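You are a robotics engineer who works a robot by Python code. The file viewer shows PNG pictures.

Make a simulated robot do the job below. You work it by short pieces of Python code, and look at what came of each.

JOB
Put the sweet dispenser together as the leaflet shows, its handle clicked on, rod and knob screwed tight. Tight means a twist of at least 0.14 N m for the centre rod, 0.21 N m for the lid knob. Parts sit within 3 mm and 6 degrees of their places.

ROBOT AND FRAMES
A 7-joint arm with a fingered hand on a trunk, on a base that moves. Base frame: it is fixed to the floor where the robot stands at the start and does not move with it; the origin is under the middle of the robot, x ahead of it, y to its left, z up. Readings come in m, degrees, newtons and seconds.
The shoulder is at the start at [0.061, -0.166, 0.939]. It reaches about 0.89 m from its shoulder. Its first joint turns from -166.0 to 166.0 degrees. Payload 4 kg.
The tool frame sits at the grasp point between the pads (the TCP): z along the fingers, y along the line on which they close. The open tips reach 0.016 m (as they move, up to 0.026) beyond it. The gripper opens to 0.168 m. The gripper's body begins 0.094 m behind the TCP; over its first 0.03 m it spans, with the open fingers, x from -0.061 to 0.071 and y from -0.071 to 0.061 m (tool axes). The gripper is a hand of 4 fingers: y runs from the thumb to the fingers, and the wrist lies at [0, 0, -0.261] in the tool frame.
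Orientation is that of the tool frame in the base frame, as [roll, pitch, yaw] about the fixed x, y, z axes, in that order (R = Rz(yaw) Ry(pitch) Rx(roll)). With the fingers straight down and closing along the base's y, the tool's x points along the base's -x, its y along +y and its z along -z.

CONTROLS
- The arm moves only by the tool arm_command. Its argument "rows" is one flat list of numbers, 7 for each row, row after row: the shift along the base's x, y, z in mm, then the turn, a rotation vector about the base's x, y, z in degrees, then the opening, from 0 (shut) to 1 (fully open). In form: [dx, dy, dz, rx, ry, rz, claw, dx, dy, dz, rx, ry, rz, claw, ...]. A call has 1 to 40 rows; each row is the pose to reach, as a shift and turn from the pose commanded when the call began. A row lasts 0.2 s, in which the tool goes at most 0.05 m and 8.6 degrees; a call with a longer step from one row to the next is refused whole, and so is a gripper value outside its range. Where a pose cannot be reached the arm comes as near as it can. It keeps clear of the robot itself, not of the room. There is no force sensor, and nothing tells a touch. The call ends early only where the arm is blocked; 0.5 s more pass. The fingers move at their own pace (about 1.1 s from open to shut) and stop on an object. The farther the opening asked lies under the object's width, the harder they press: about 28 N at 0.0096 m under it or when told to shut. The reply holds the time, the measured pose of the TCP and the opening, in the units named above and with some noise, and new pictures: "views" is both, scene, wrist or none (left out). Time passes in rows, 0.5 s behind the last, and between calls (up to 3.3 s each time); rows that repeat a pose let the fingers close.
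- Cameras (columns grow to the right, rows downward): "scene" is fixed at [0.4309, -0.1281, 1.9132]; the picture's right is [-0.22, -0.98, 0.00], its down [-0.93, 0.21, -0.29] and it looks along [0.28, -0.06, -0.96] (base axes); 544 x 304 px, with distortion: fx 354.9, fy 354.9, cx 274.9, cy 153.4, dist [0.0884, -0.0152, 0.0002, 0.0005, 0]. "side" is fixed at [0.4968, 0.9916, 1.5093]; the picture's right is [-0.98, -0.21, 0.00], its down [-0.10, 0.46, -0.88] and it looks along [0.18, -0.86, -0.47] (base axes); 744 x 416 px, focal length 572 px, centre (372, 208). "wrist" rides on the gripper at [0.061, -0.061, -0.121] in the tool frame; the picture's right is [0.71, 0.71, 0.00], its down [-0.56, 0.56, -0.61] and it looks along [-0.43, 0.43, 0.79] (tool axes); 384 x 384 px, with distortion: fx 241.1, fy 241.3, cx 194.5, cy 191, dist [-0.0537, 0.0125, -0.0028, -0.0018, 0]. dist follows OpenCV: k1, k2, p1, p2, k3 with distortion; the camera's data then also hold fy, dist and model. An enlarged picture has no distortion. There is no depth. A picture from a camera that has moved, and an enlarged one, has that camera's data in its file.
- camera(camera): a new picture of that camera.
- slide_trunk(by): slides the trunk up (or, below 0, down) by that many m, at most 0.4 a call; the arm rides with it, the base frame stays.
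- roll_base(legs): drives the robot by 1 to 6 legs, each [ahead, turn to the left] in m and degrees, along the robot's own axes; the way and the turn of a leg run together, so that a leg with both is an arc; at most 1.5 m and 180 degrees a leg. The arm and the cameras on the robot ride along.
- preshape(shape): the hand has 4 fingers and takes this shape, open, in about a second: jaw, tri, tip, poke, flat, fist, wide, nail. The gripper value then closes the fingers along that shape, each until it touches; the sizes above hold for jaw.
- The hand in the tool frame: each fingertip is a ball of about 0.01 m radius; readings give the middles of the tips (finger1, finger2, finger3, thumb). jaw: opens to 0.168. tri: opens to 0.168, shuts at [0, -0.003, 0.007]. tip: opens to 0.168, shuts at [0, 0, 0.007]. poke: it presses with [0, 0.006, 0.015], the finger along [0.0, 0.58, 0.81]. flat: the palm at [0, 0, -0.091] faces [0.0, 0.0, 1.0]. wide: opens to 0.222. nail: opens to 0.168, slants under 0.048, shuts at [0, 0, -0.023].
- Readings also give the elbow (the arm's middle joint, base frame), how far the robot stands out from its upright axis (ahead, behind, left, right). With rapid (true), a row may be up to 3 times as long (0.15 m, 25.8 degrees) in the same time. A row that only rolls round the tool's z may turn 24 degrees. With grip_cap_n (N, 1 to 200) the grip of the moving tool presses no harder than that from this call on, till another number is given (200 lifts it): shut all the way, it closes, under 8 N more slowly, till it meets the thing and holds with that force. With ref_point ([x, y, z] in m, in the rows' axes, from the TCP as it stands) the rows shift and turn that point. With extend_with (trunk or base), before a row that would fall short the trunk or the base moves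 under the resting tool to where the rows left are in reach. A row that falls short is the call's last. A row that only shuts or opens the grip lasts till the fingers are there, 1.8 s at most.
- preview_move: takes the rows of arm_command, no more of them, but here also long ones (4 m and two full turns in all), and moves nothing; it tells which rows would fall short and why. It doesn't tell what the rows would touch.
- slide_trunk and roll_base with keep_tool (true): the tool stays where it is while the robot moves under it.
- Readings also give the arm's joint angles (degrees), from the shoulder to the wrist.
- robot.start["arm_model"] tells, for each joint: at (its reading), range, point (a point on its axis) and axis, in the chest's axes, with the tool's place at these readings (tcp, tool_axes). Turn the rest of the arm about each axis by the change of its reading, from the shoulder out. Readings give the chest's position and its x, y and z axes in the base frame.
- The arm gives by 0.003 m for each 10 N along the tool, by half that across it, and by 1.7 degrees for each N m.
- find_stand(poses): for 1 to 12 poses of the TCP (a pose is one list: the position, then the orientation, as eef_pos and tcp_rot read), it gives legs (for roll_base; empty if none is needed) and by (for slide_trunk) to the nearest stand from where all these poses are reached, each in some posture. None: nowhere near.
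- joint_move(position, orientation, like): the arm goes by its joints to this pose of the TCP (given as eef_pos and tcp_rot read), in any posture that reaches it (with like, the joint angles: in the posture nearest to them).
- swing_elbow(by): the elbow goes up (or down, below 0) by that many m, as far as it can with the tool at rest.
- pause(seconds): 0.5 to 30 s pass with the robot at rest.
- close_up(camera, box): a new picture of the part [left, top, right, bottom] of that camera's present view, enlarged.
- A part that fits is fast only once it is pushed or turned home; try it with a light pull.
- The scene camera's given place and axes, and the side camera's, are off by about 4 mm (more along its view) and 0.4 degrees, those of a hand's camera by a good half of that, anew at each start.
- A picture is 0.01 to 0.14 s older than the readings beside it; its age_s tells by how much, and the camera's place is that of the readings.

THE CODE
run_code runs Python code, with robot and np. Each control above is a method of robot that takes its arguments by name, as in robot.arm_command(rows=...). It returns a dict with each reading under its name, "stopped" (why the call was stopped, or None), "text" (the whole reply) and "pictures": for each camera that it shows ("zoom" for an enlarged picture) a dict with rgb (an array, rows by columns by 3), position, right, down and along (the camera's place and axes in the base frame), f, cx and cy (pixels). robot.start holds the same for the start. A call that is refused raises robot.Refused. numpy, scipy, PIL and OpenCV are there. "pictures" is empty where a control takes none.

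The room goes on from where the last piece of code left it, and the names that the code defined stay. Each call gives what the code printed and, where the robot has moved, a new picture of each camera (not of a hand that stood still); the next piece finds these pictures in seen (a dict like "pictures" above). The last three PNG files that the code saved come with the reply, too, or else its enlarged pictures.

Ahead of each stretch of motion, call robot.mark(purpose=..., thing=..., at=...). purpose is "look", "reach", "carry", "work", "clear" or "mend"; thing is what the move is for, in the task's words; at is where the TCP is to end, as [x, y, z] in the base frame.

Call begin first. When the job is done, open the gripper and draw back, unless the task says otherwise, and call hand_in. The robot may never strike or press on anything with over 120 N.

Request:
begin()

```text
The code runs in /workdir/runs/start0.
clock: 0.0
eef_pos: [0.3412, -0.3551, 1.0504]
tcp_rot: [179.9, 0.0, 180.0]
opening: 0.1679
shape: jaw
fingertips: [[0.0934, 0.0006, 0.007], [0.0002, 0.0931, 0.0071], [-0.093, -0.0002, 0.0077], [0.0, -0.0929, 0.0066]]
joint angles: [89.5, -46.3, 7.6, 82.4, -46.9, 90.0, -86.4]
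elbow: [0.1127, -0.2123, 1.2764]
trunk travel left (down, up): [-0.503, 0.087]
robot x, y, heading: [0.004, -0.0005, 0.1]
stands out: [0.446, 0.255, 0.267, 0.459]
chest position: [-0.0002, -0.0006, 1.0193]
chest axes: [[1.0, 0.0, 0.0], [0.0, 1.0, 0.0001], [0.0, -0.0001, 1.0]]
at 0 s; pictures: scene, wrist, side
```

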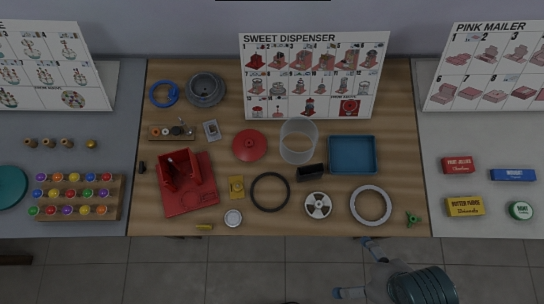

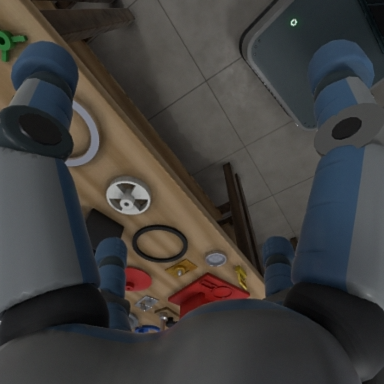

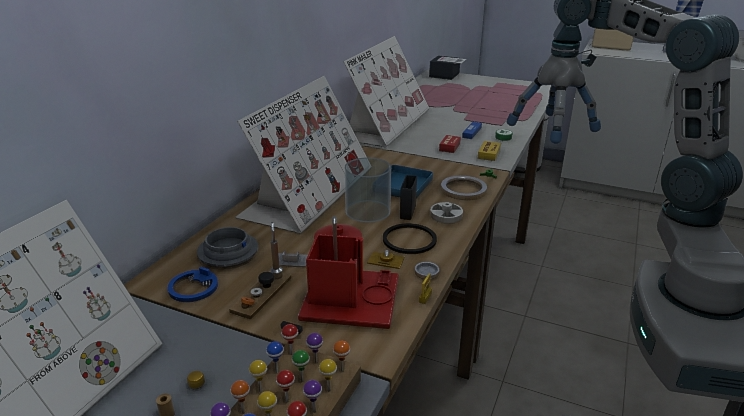

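```python
from PIL import Image
import cv2
def save(p,name,scale=1):
    im=Image.fromarray(np.asarray(p['rgb'] if isinstance(p,dict) else p).astype(np.uint8))
    if scale!=1: im=im.resize((int(im.width*scale),int(im.height*scale)),Image.LANCZOS)
    im.save(name)
r=robot.close_up(camera='scene',box=[235,28,395,125])
z=r['pictures']['zoom']
print({k:(v if k!='rgb' else v.shape) for k,v in z.items()})
print(robot.start.keys())
print(robot.start['arm_model'])
print(r['text'])
```

```text
{'position': array([ 0.4309, -0.1281,  1.9132]), 'right': array([-0.2154, -0.9765,  0.    ]), 'down': array([-0.9341,  0.206 , -0.2917]), 'along': array([ 0.2848, -0.0628, -0.9565]), 'f': 1137.1, 'cx': 145.3, 'cy': 397.2, 'age_s': 0.058, 'rgb': (307, 544, 3)}
dict_keys(['stopped', 'text', 'clock', 'eef_pos', 'tcp_rot', 'opening', 'shape', 'fingertips', 'joint angles', 'elbow', 'trunk travel left (down, up)', 'robot x, y, heading', 'stands out', 'chest position', 'chest axes', 'pictures', 'arm_model'])
{'at': [89.53, -46.29, 7.55, 82.45, -46.89, 90.0, -86.36], 'range': [[-164.0, 164.0], [-135.0, 135.0], [-84.0, 118.0], [2.0, 147.0], [-84.0, 84.0], [-115.0, 115.0], [-172.0, 172.0]], 'point': [[0.06, 0.0001, -0.1597], [0.0614, -0.1659, -0.0797], [0.0614, -0.1659, 0.0001], [0.1125, -0.2139, 0.2554], [0.2665, -0.3588, 0.2913], [0.3413, -0.3541, 0.2913], [0.3413, -0.3541, 0.2213]], 'axis': [[0.0, -0.0001, -1.0], [0.0, -0.0001, -1.0], [0.6851, 0.7284, -0.0001], [0.6851, 0.7284, -0.0001], [0.0, -0.0001, -1.0], [-0.0635, 0.998, -0.0001], [0.0, -0.0001, -1.0]], 'slides': [False, False, False, False, False, False, False], 'tcp': [0.3413, -0.3541, 0.0305], 'tool_axes': [[-1.0, -0.0001, 0.0], [-0.0001, 1.0, -0.0001], [0.0, -0.0001, -1.0]]}
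3.20 times; it has an f, cx and cy of its own
at 0 s; pictures: 002_zoom.png
```

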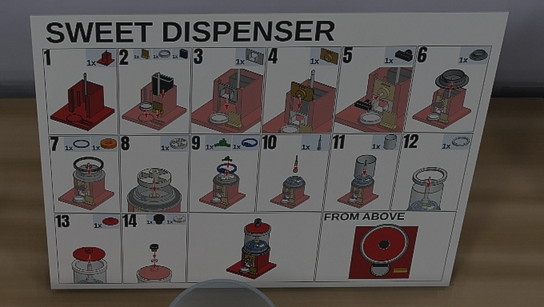

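```python
def zoom(cam,box):
    return robot.close_up(camera=cam,box=[float(b) for b in box])['pictures']['zoom']
def bright(a,g=0.7):
    return (255*(np.asarray(a)/255.0)**g).clip(0,255).astype(np.uint8)
boxes=[[242,40,295,70],[290,40,343,70],[335,40,388,70]]
for i,b in enumerate(boxes):
    z=zoom('scene',b)
    save(bright(z['rgb']),f'l{i}.png',2)
```

```text
at 0 s; pictures: l0.png, l1.png, l2.png
```

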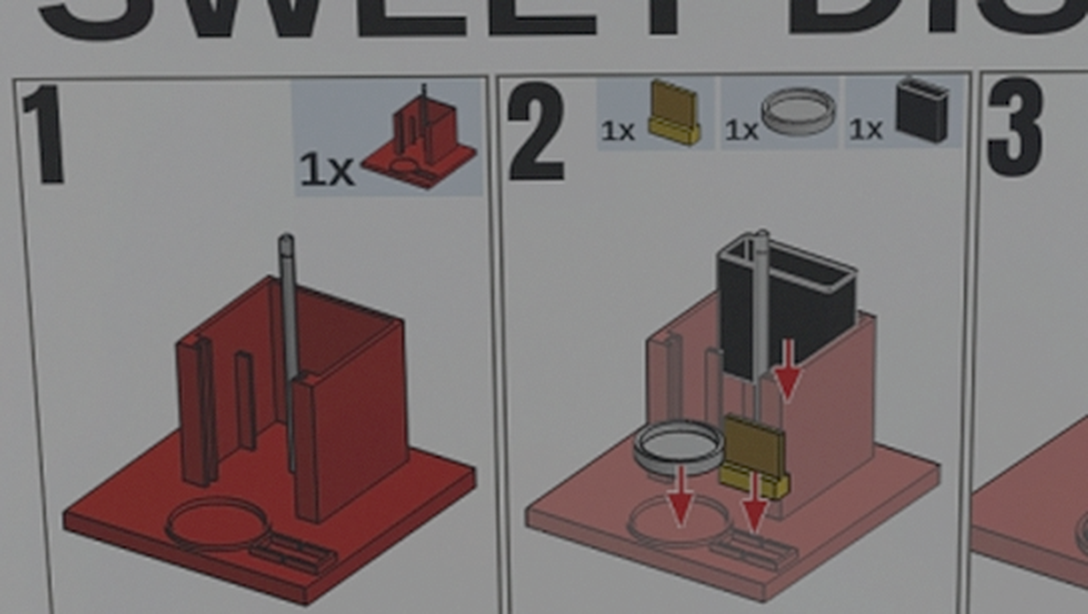

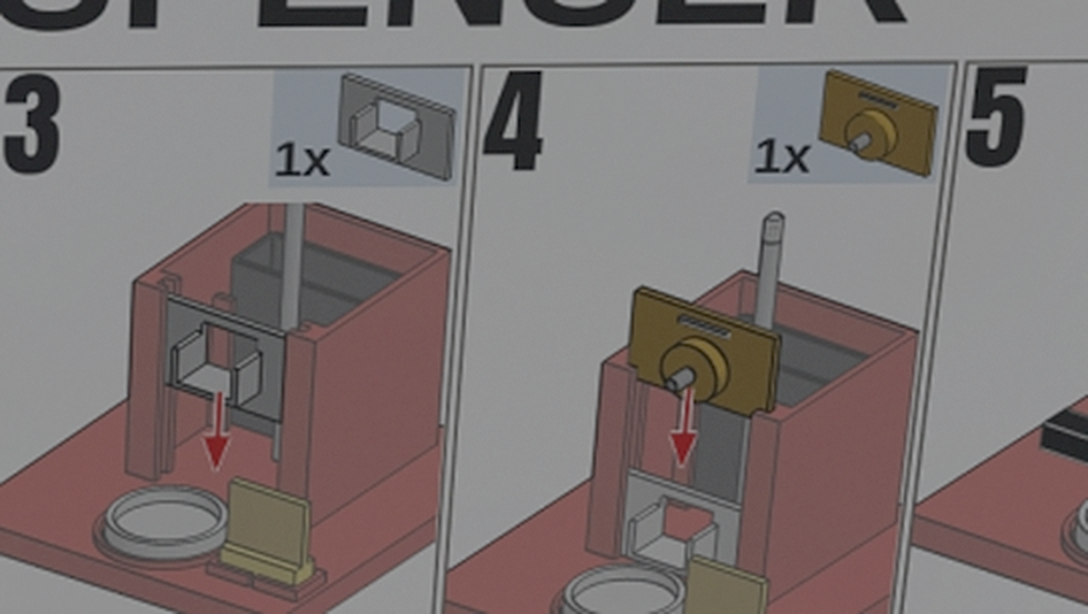

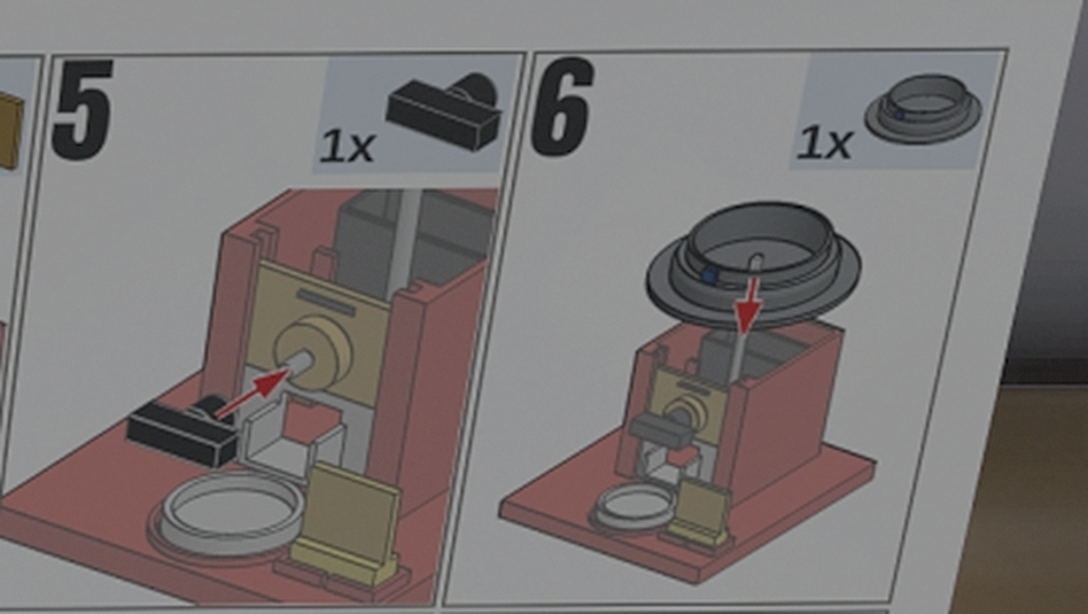

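```python
boxes=[[242,68,295,98],[288,68,341,98],[333,68,386,98]]
for i,b in enumerate(boxes):
    z=zoom('scene',b)
    save(bright(z['rgb']),f'l{i}.png',2)
```

```text
at 0 s; pictures: l0.png, l1.png, l2.png
```

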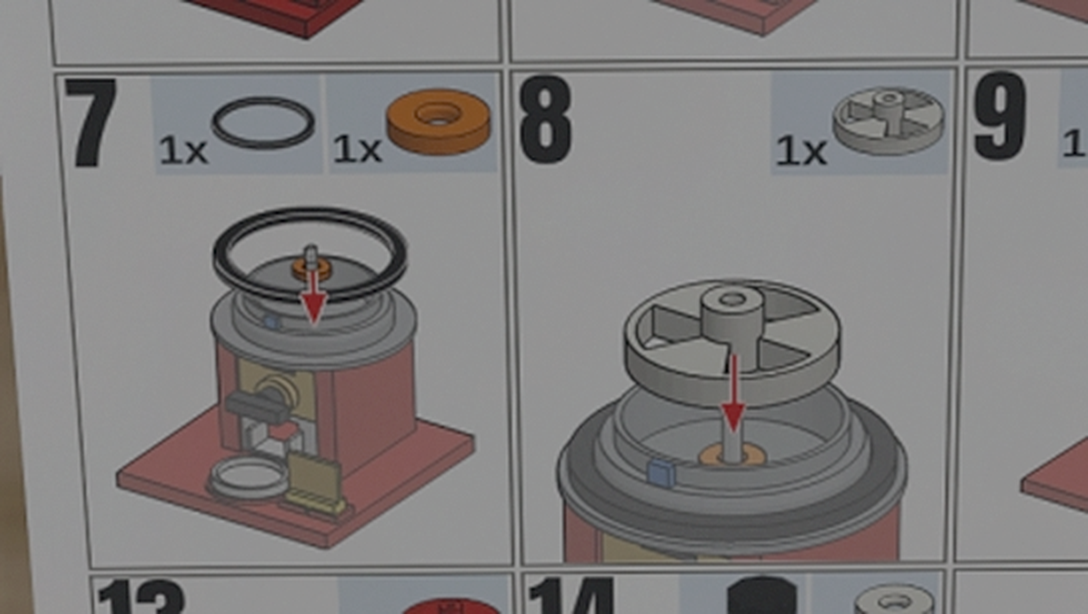

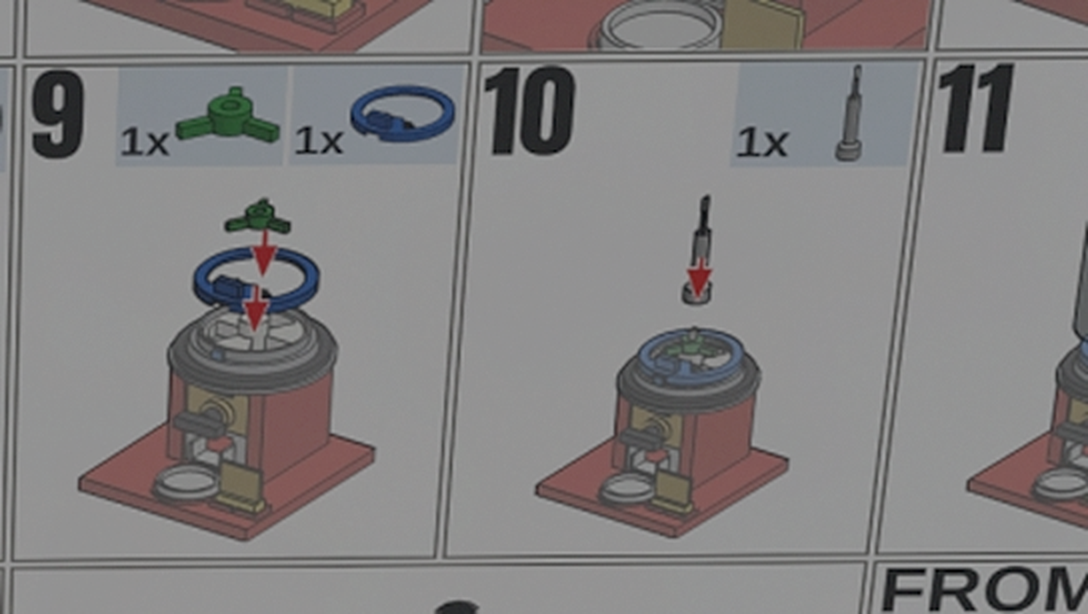

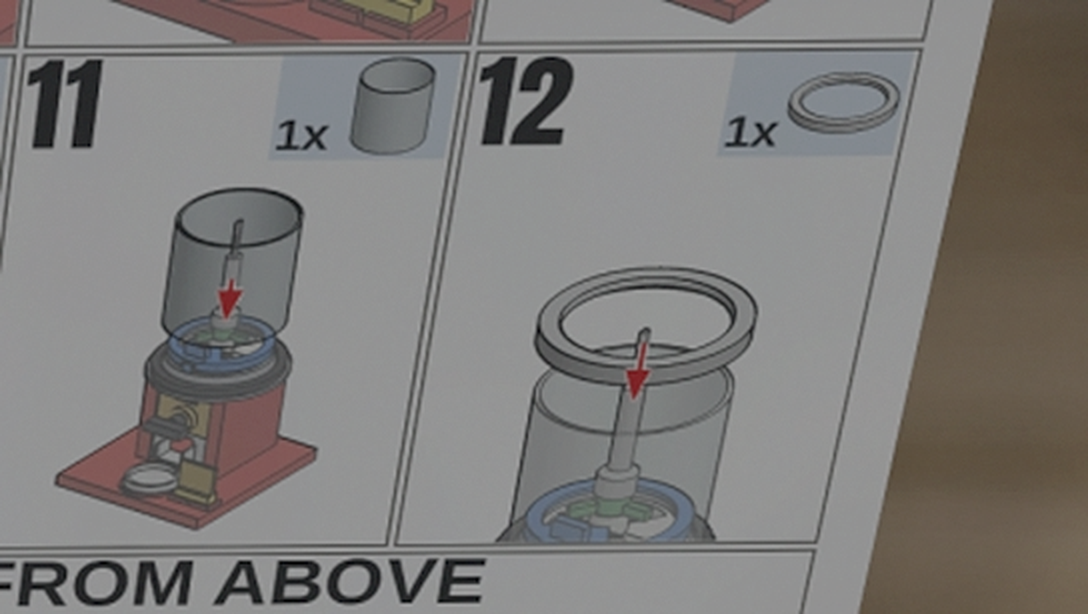

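```python
boxes=[[242,92,295,122],[285,92,338,122],[328,92,381,122]]
for i,b in enumerate(boxes):
    z=zoom('scene',b)
    save(bright(z['rgb']),f'l{i}.png',2)
```

```text
at 0 s; pictures: l0.png, l1.png, l2.png
```

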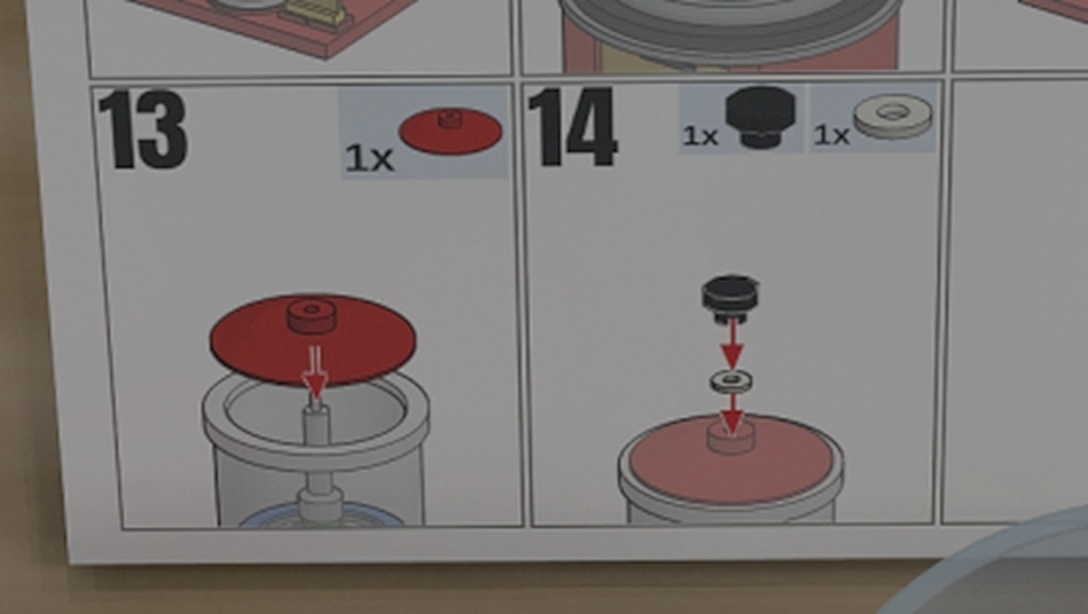

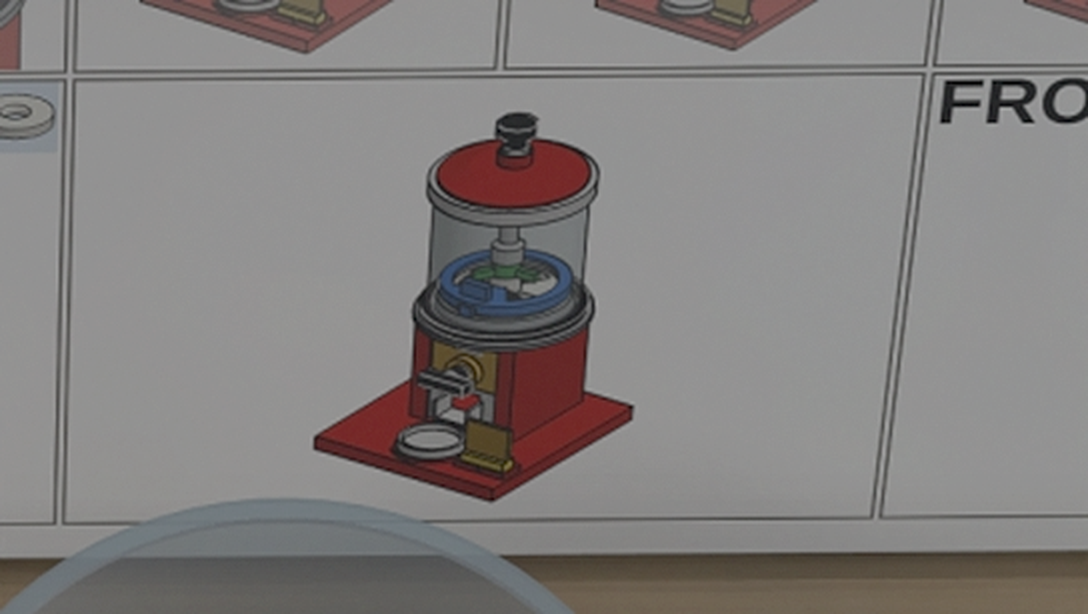

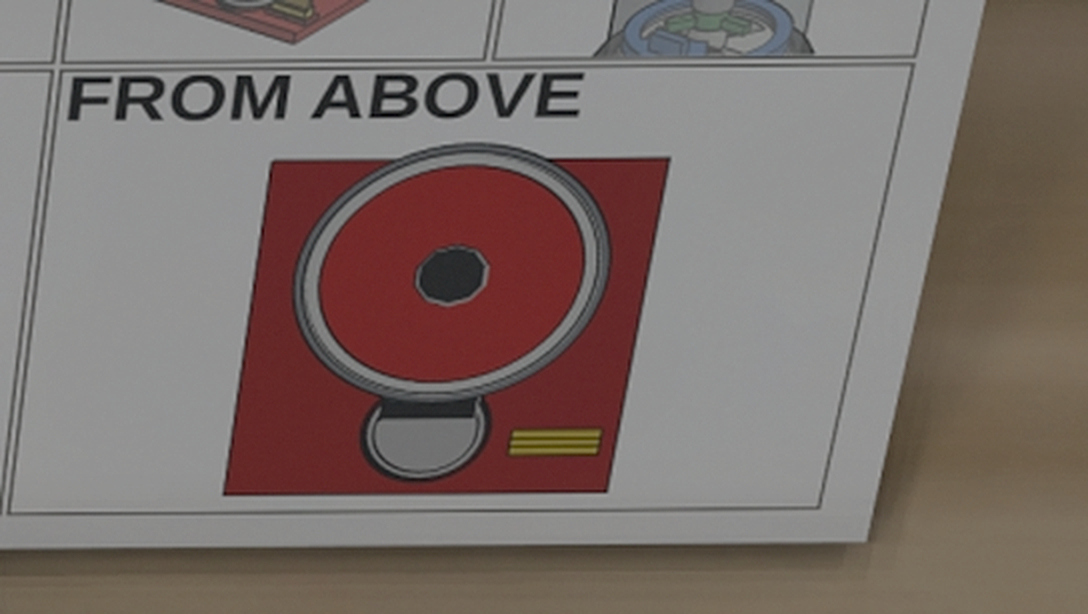

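```python
Z={}
boxes={'A':[135,65,245,127],'B':[130,105,240,167],'C':[130,145,250,240]}
for k,b in boxes.items():
    z=zoom('scene',b); Z[k]=z
    print(k,z['rgb'].shape,z['f'],z['cx'],z['cy'])
    save(bright(z['rgb']),f'z{k}.png',2)
```

```text
A (307, 544, 3) 1764.2 689.2 436.7
B (307, 544, 3) 1761.9 713.2 239.7
C (307, 544, 3) 1154.1 544.6 27.3
at 0 s; pictures: zA.png, zB.png, zC.png
```

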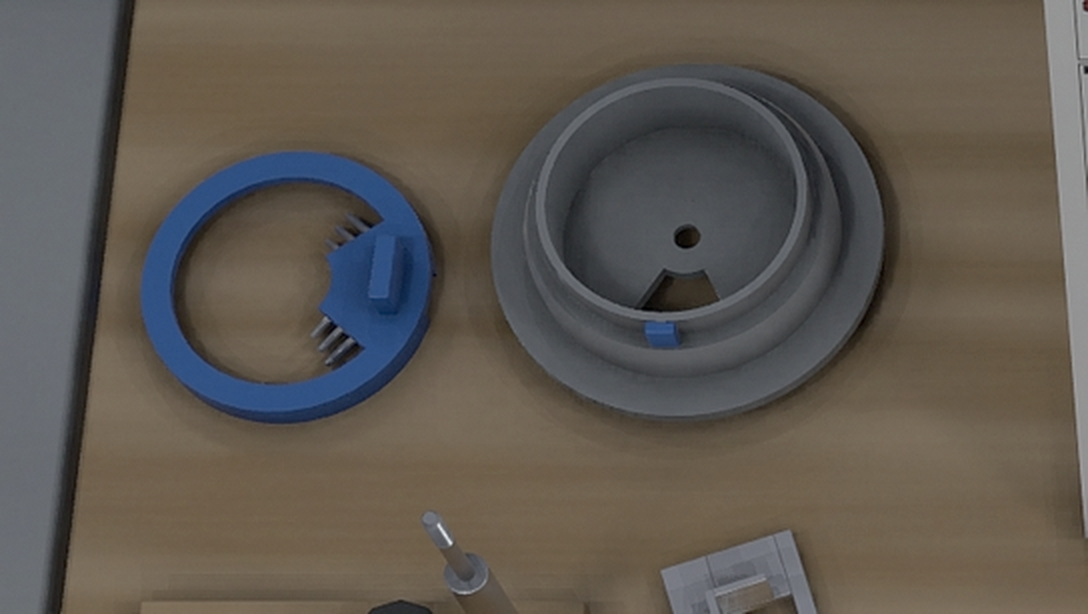

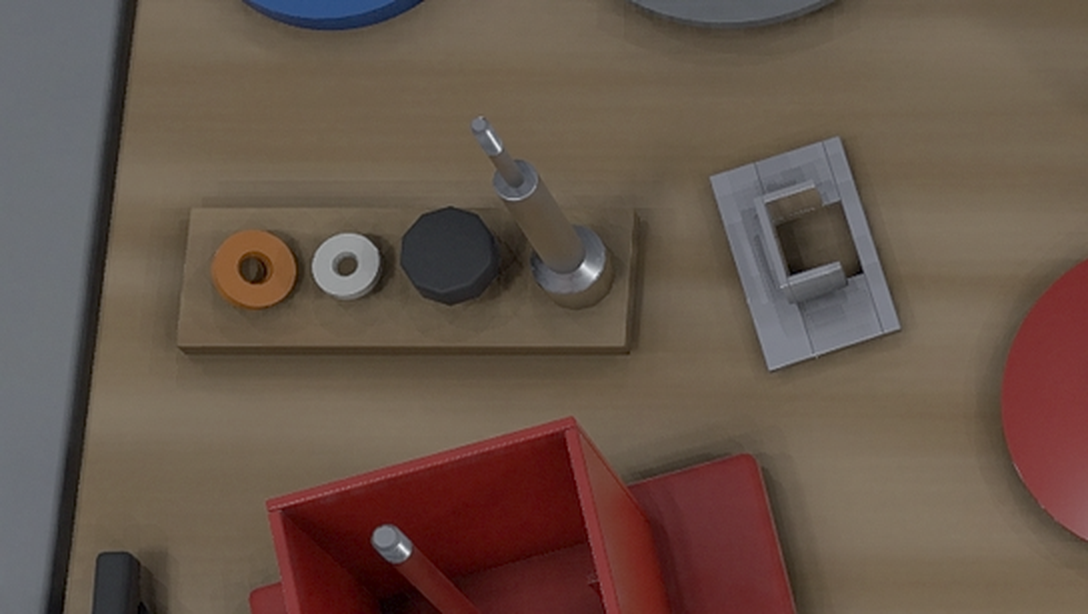

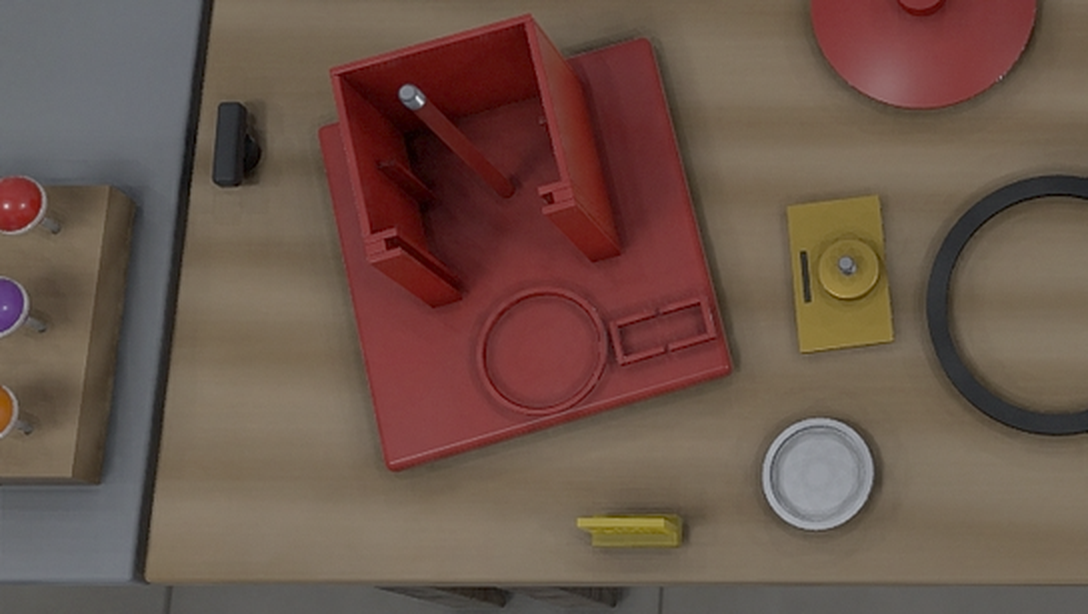

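```python
boxes={'D':[220,112,340,185],'E':[190,165,305,235],'F':[290,160,430,240]}
for k,b in boxes.items():
    z=zoom('scene',b); Z[k]=z
    print(k,z['rgb'].shape,z['f'],z['cx'],z['cy'])
    save(bright(z['rgb']),f'z{k}.png',2)
```

```text
D (307, 544, 3) 1494.5 250.7 174.1
E (307, 544, 3) 1565.3 391.9 -51.0
F (307, 544, 3) 1369.2 -51.4 -25.2
at 0 s; pictures: zD.png, zE.png, zF.png
```

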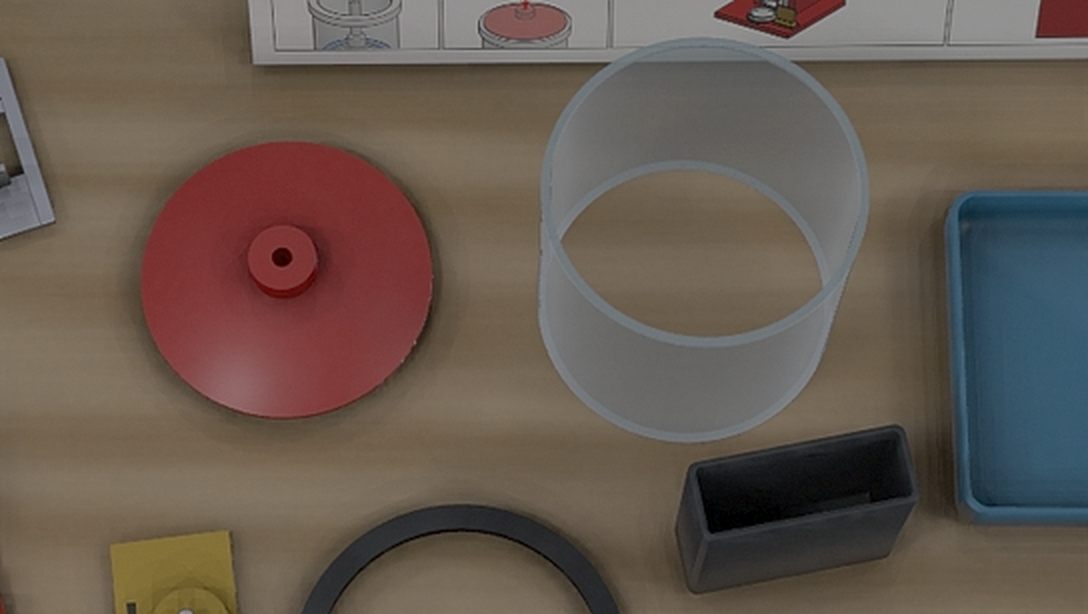

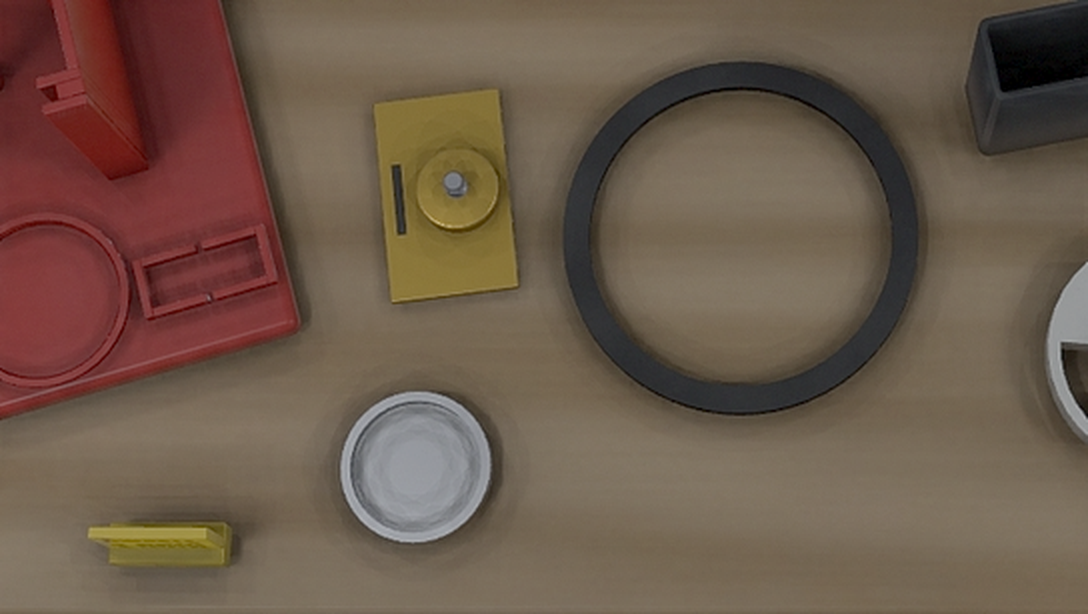

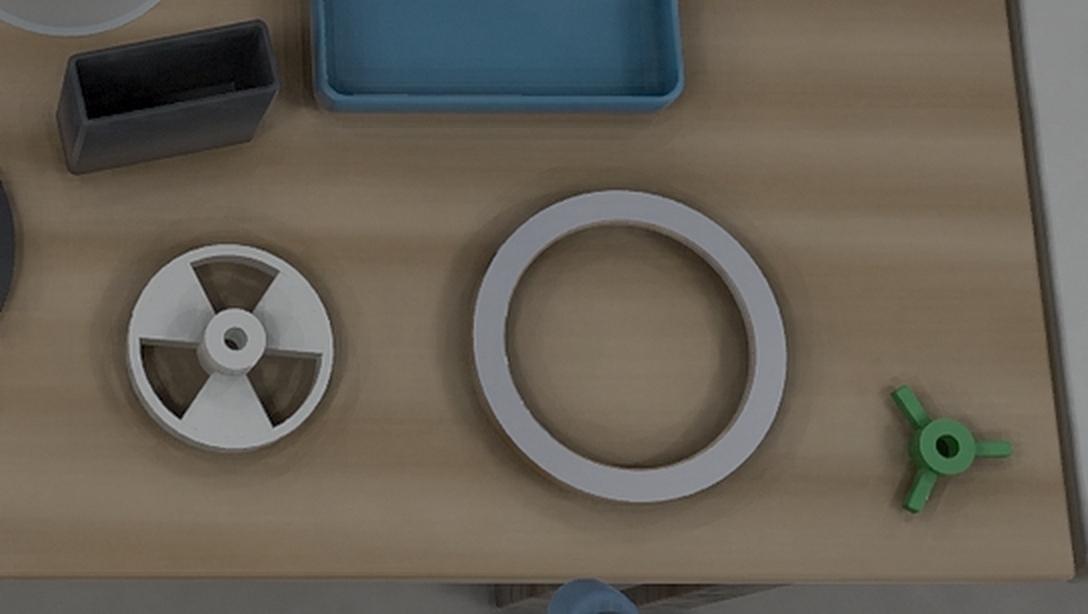

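```python
boxes={'sA':[160,210,320,320],'sB':[270,210,450,340],'sC':[340,150,510,260]}
for k,b in boxes.items():
    z=zoom('side',b); Z[k]=z
    print(k,z['rgb'].shape,z['f'],z['cx'],z['cy'])
    save(bright(z['rgb']),f'z{k}.png',1.6)
```

```text
sA (416, 744, 3) 2161.2 871.2 -7.6
sB (416, 744, 3) 1828.7 410.4 -6.4
sC (416, 744, 3) 2161.2 171.6 219.3
at 0 s; pictures: zsA.png, zsB.png, zsC.png
```

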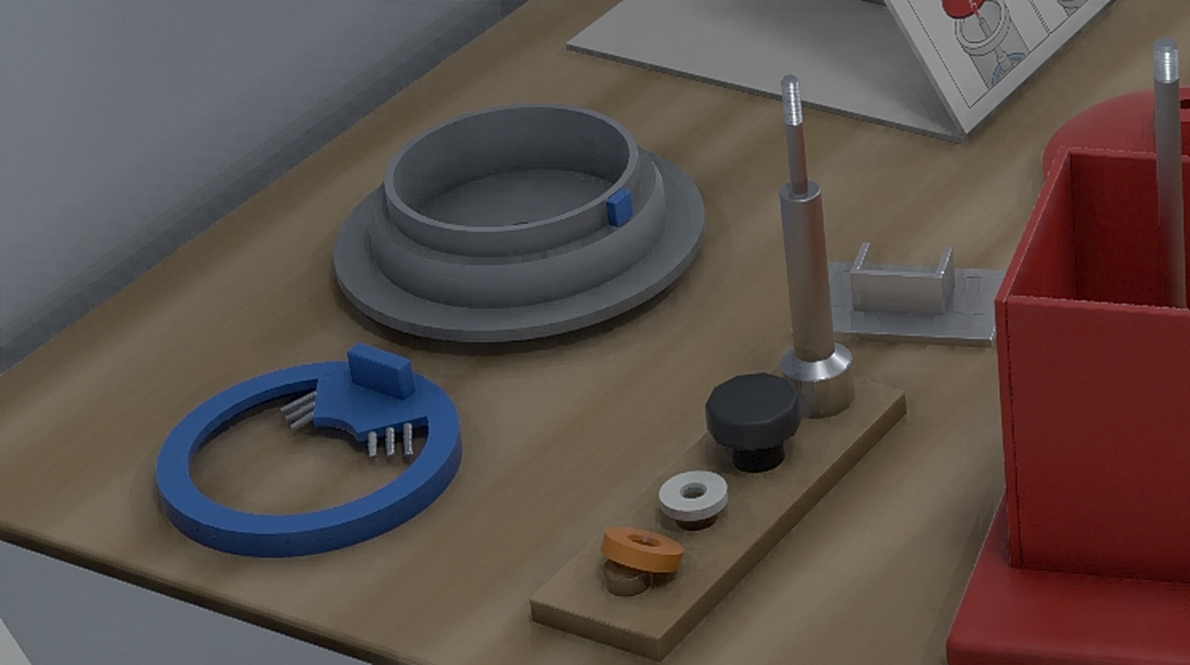

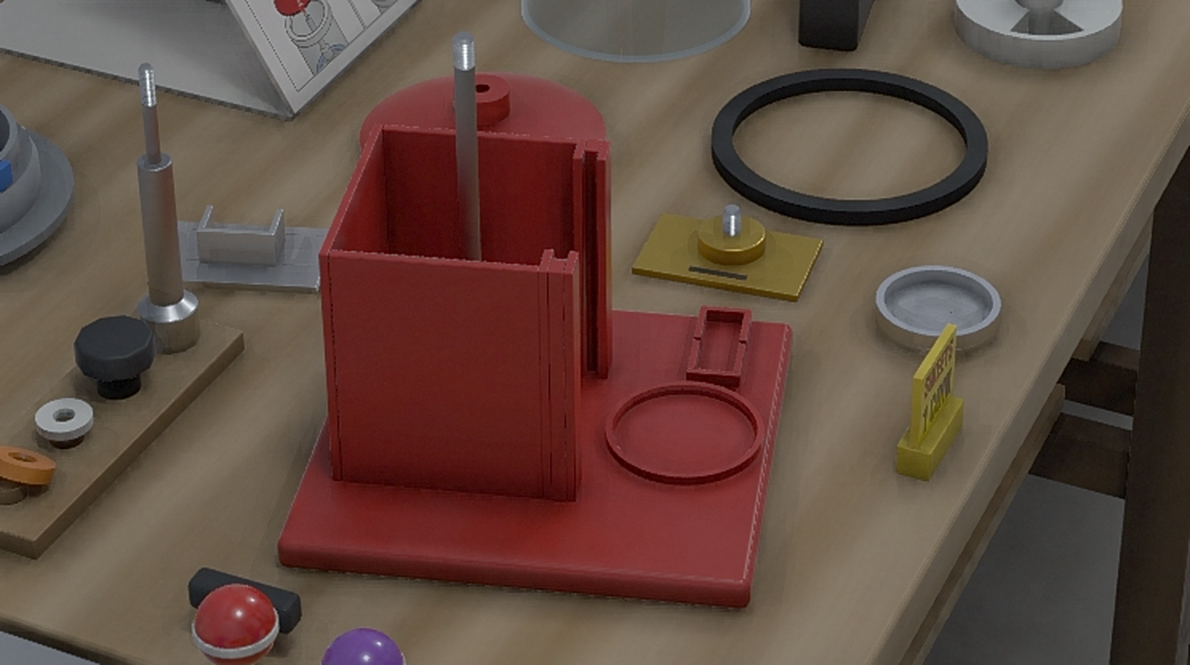

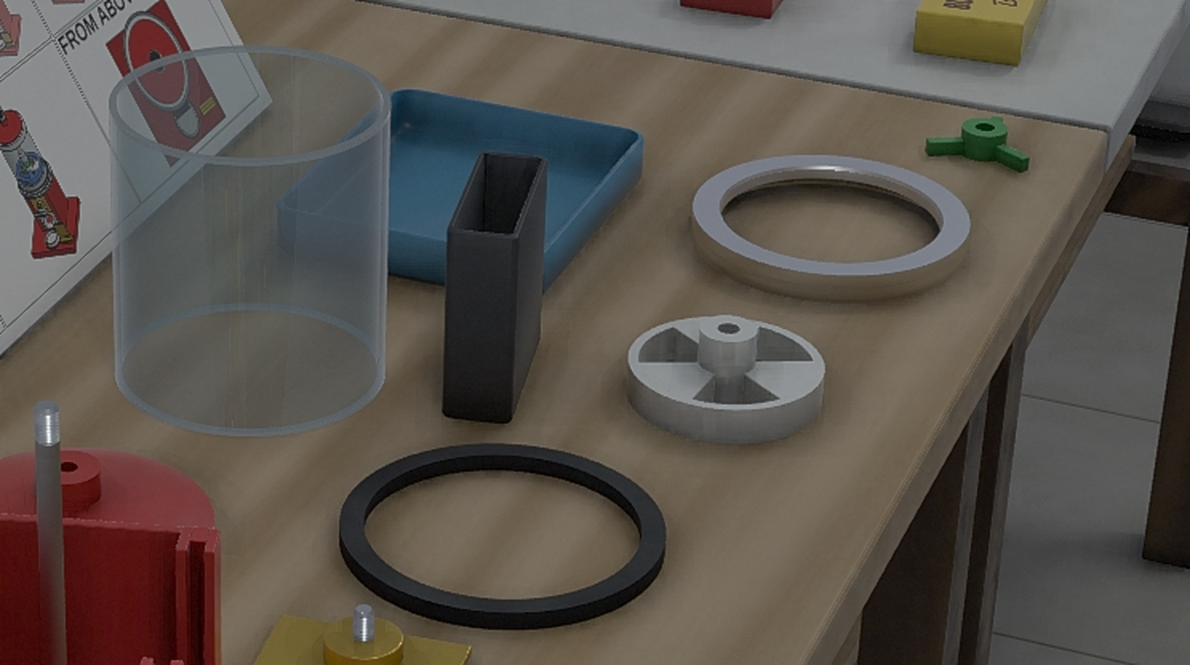

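```python
from scipy.spatial.transform import Rotation as Rot
from scipy.optimize import least_squares
from scipy import ndimage as ndi
np.set_printoptions(precision=4,suppress=True,linewidth=160)
def axes(p):
    R=np.array([p['right'],p['down'],p['along']],float)
    U,S,Vt=np.linalg.svd(R); return U@Vt
def ray(p,uv):
    d=np.array([(uv[0]-p['cx'])/p['f'],(uv[1]-p['cy'])/p['f'],1.0])
    d=axes(p).T@d
    return np.array(p['position'],float),d/np.linalg.norm(d)
def proj(p,X):
    X=np.asarray(X,float); c=(X-np.array(p['position']))@axes(p).T
    return np.stack([p['f']*c[...,0]/c[...,2]+p['cx'],p['f']*c[...,1]/c[...,2]+p['cy']],-1)
def onz(p,uv,z):
    o,d=ray(p,uv); return o+d*(z-o[2])/d[2]
def tri(*obs):
    A=np.zeros((3,3));b=np.zeros(3);rs=[]
    for p,uv in obs:
        o,d=ray(p,uv);M=np.eye(3)-np.outer(d,d);A+=M;b+=M@o;rs.append((o,M))
    X=np.linalg.solve(A,b)
    return X,np.array([np.linalg.norm(M@(X-o))*1000 for o,M in rs])
def T2(k1,a,k2,b,s1=2,s2=1.6):
    return tri((Z[k1],np.array(a)/s1),(Z[k2],np.array(b)/s2))
print('rod top',T2('C',(408,93),'sB',(463,38)))
print('centre rod top',T2('B',(480,124),'sA',(791,79)))
print('wall BL',T2('C',(332,71),'sB',(321,252)))
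print('wall BR',T2('C',(531,15),'sB',(381,127)))
print('gold pin',T2('E',(453,181),'sB',(731,209)))
print('gold c1',T2('E',(375,103),'sB',(632,270)))
print('gold c2',T2('E',(391,300),'sB',(798,293)))
print('gold c3',T2('E',(518,286),'sB',(824,240)))
print('gold c4',T2('E',(498,89),'sB',(664,213)))
print('green',T2('F',(947,446),'sC',(985,127)))
print('wheel',T2('F',(236,338),'sC',(728,328)))
print('lid',T2('D',(282,257),'sC',(69,466)))
print('white washer',T2('B',(345,264),'sA',(693,491)))
print('orange washer',T2('B',(252,266),'sA',(644,540)))
print(robot.start['pictures']['wrist'].keys(), robot.start['pictures']['side']['position'],robot.start['pictures']['side']['right'])
```

```text
rod top (array([0.7545, 0.0925, 0.9884]), array([3.2131, 3.2131]))
centre rod top (array([0.8926, 0.0599, 0.9415]), array([3.4853, 3.4853]))
wall BL (array([0.7964, 0.1408, 0.9204]), array([3.9448, 3.9448]))
wall BR (array([0.8021, 0.0495, 0.9199]), array([2.6283, 2.6283]))
gold pin (array([ 0.6813, -0.0628,  0.8276]), array([3.8167, 3.8167]))
gold c1 (array([ 0.7203, -0.0392,  0.8061]), array([3.5693, 3.5693]))
gold c2 (array([ 0.6472, -0.0323,  0.8092]), array([3.0741, 3.0741]))
gold c3 (array([ 0.6428, -0.0772,  0.8079]), array([3.286, 3.286]))
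gold c4 (array([ 0.7154, -0.0838,  0.808 ]), array([3.6278, 3.6278]))
green (array([ 0.4701, -0.5615,  0.8195]), array([3.5529, 3.5529]))
wheel (array([ 0.57  , -0.2947,  0.837 ]), array([3.4938, 3.4938]))
lid (array([ 0.8084, -0.1249,  0.8378]), array([3.8075, 3.8075]))
white washer (array([0.9088, 0.1329, 0.8241]), array([4.1316, 4.1316]))
orange washer (array([0.9137, 0.1626, 0.8255]), array([3.8255, 3.8255]))
dict_keys(['position', 'right', 'down', 'along', 'f', 'cx', 'cy', 'fy', 'dist', 'model', 'age_s', 'rgb']) [0.4968 0.9916 1.5093] [-0.9787 -0.2052  0.    ]
at 0 s; pictures: none, as the robot has not moved
```

```python
z=zoom('side',[380,150,744,416]); Z['sR']=z; save(bright(z['rgb'],0.55),'a.png',1.6)
z=zoom('scene',[100,200,480,304]); Z['R']=z; save(bright(z['rgb'],0.55),'b.png',2)
z=zoom('side',[480,0,680,150]); Z['sH']=z; save(bright(z['rgb'],0.6),'c.png',1.6)
for uv in [(148,580),(1000,583)]:
    print(onz(Z['C'],np.array(uv)/2,0.803))
print(onz(Z['F'],np.array((1075,577))/2,0.803))
```

```text
[0.6046 0.2868 0.803 ]
[ 0.517  -0.1041  0.803 ]
[ 0.4072 -0.6007  0.803 ]
at 0 s; pictures: a.png, b.png, c.png
```

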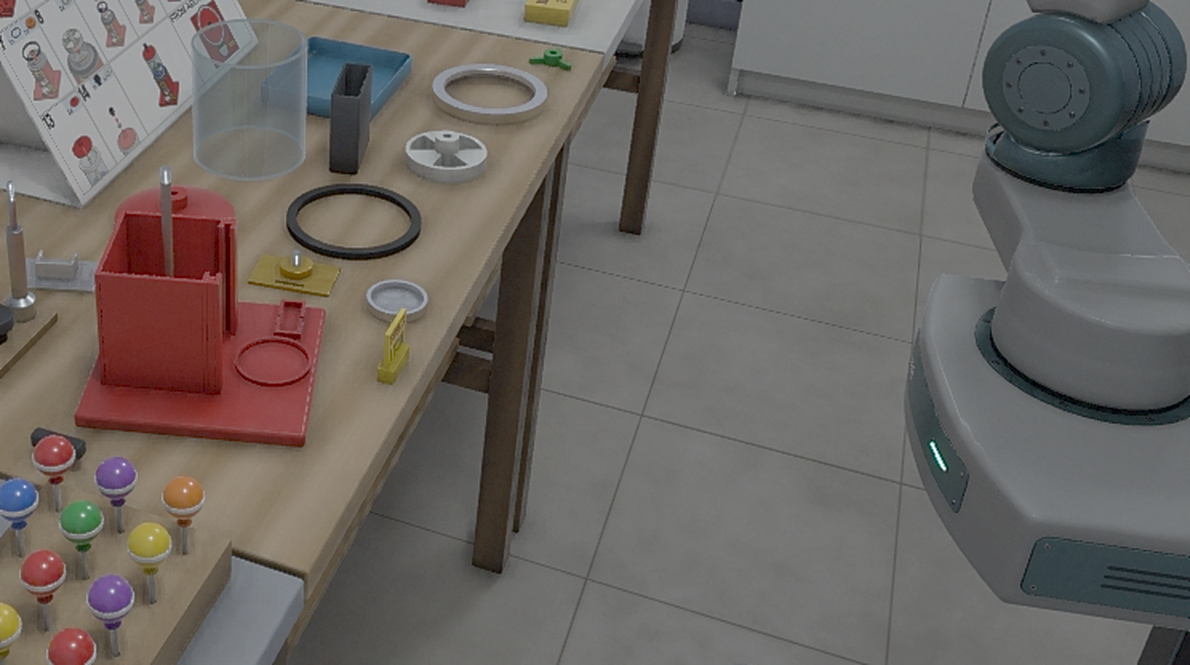

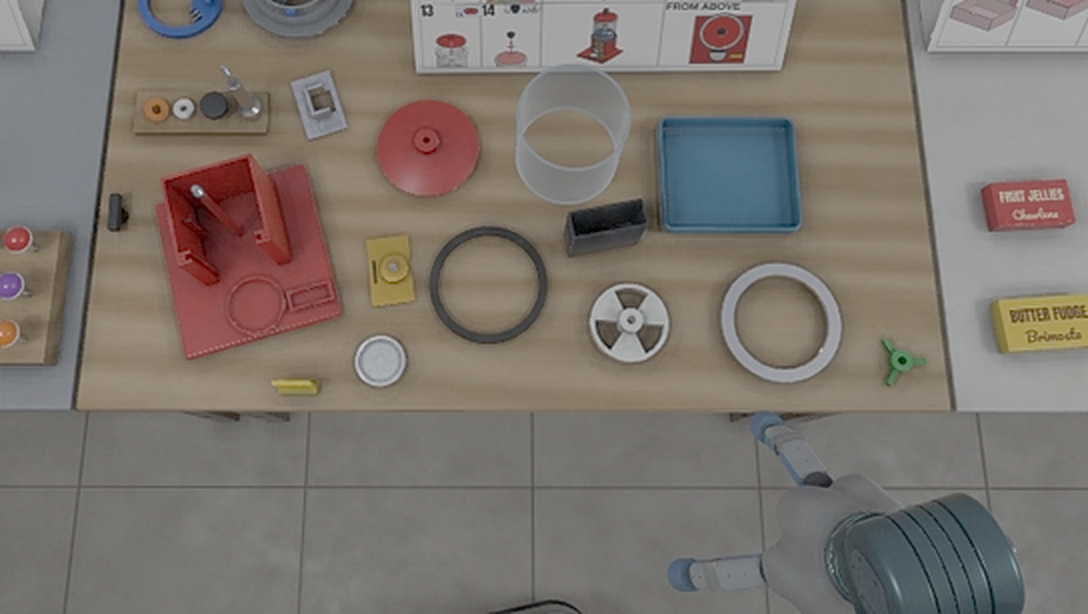

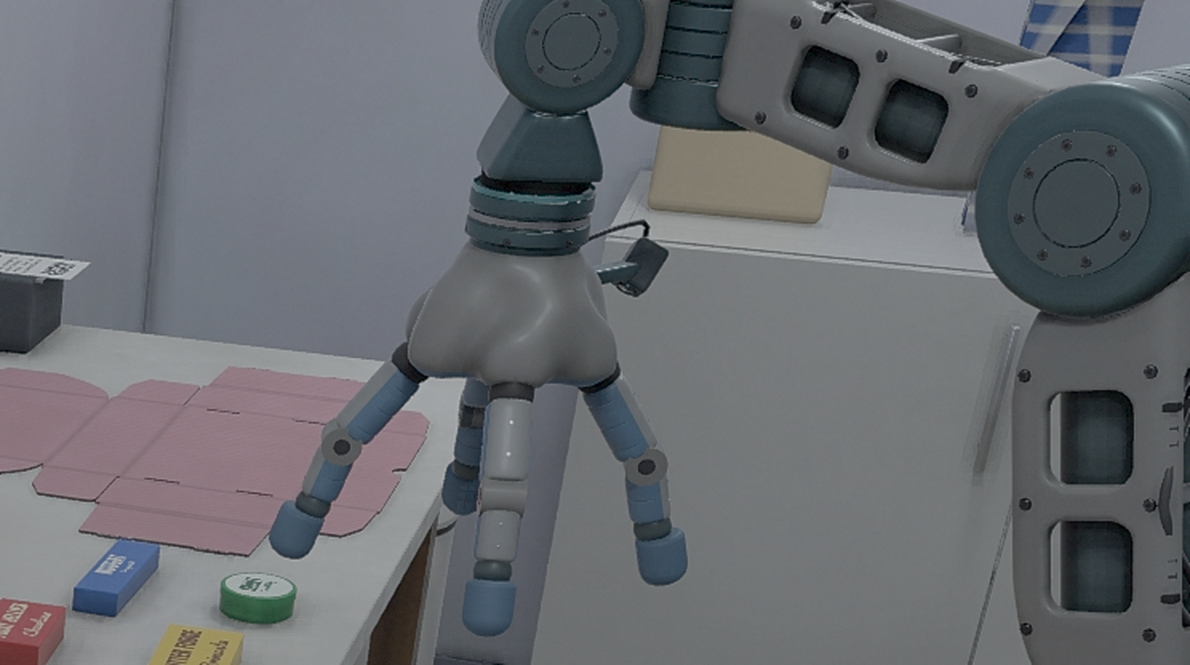

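```python
rs=[robot.camera(camera='wrist') for i in range(6)]
print(rs[0].keys()); print(rs[0]['text'])
for r in rs: print(r.get('eef_pos'),r.get('tcp_rot'),r['pictures']['wrist']['position'],r['pictures']['wrist']['along'],r.get('clock'))
S0=robot.start['pictures']['scene']; D0=robot.start['pictures']['side']
def projd(p,X):
    X=np.asarray(X,float); c=(X-np.array(p['position']))@axes(p).T
    x=c[...,0]/c[...,2]; y=c[...,1]/c[...,2]
    k1,k2,p1,p2,k3=p.get('dist',[0]*5)
    r2=x*x+y*y; g=1+k1*r2+k2*r2**2+k3*r2**3
    xd=x*g+2*p1*x*y+p2*(r2+2*x*x); yd=y*g+p1*(r2+2*y*y)+2*p2*x*y
    return np.stack([p['f']*xd+p['cx'],p.get('fy',p['f'])*yd+p['cy']],-1)
def zat(cam,X,mag=6,p=None):
    p=p or {'scene':S0,'side':D0}[cam]
    u,v=projd(p,X); H,W=p['rgb'].shape[:2]
    w=W/mag/2;h=H/mag/2
    u=min(max(u,w),W-w); v=min(max(v,h),H-h)
    z=zoom(cam,[u-w,v-h,u+w,v+h]); z['cam']=cam
    return z
a=zat('scene',[0.75,0.095,0.90]); save(bright(a['rgb']),'a.png',2.4); Z['body']=a
b=zat('scene',[0.65,0.06,0.815]); save(bright(b['rgb']),'b.png',2.4); Z['front']=b
c=zat('side',[0.72,0.095,0.89]); save(bright(c['rgb']),'c.png',1.8); Z['sbody']=c
print(a['f'],b['f'],c['f'])
```

```text
dict_keys(['stopped', 'text', 'taken', 'pictures'])
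taken
None None [ 0.2814 -0.4158  1.1713] [ 0.4356  0.4351 -0.7879] None
None None [ 0.2814 -0.4158  1.1713] [ 0.4356  0.4351 -0.7879] None
None None [ 0.2814 -0.4158  1.1713] [ 0.4356  0.4351 -0.7879] None
None None [ 0.2814 -0.4158  1.1713] [ 0.4356  0.4351 -0.7879] None
None None [ 0.2814 -0.4158  1.1713] [ 0.4356  0.4351 -0.7879] None
None None [ 0.2814 -0.4158  1.1713] [ 0.4356  0.4351 -0.7879] None
2159.2 2152.6 3428.9
at 0 s; pictures: a.png, b.png, c.png
```

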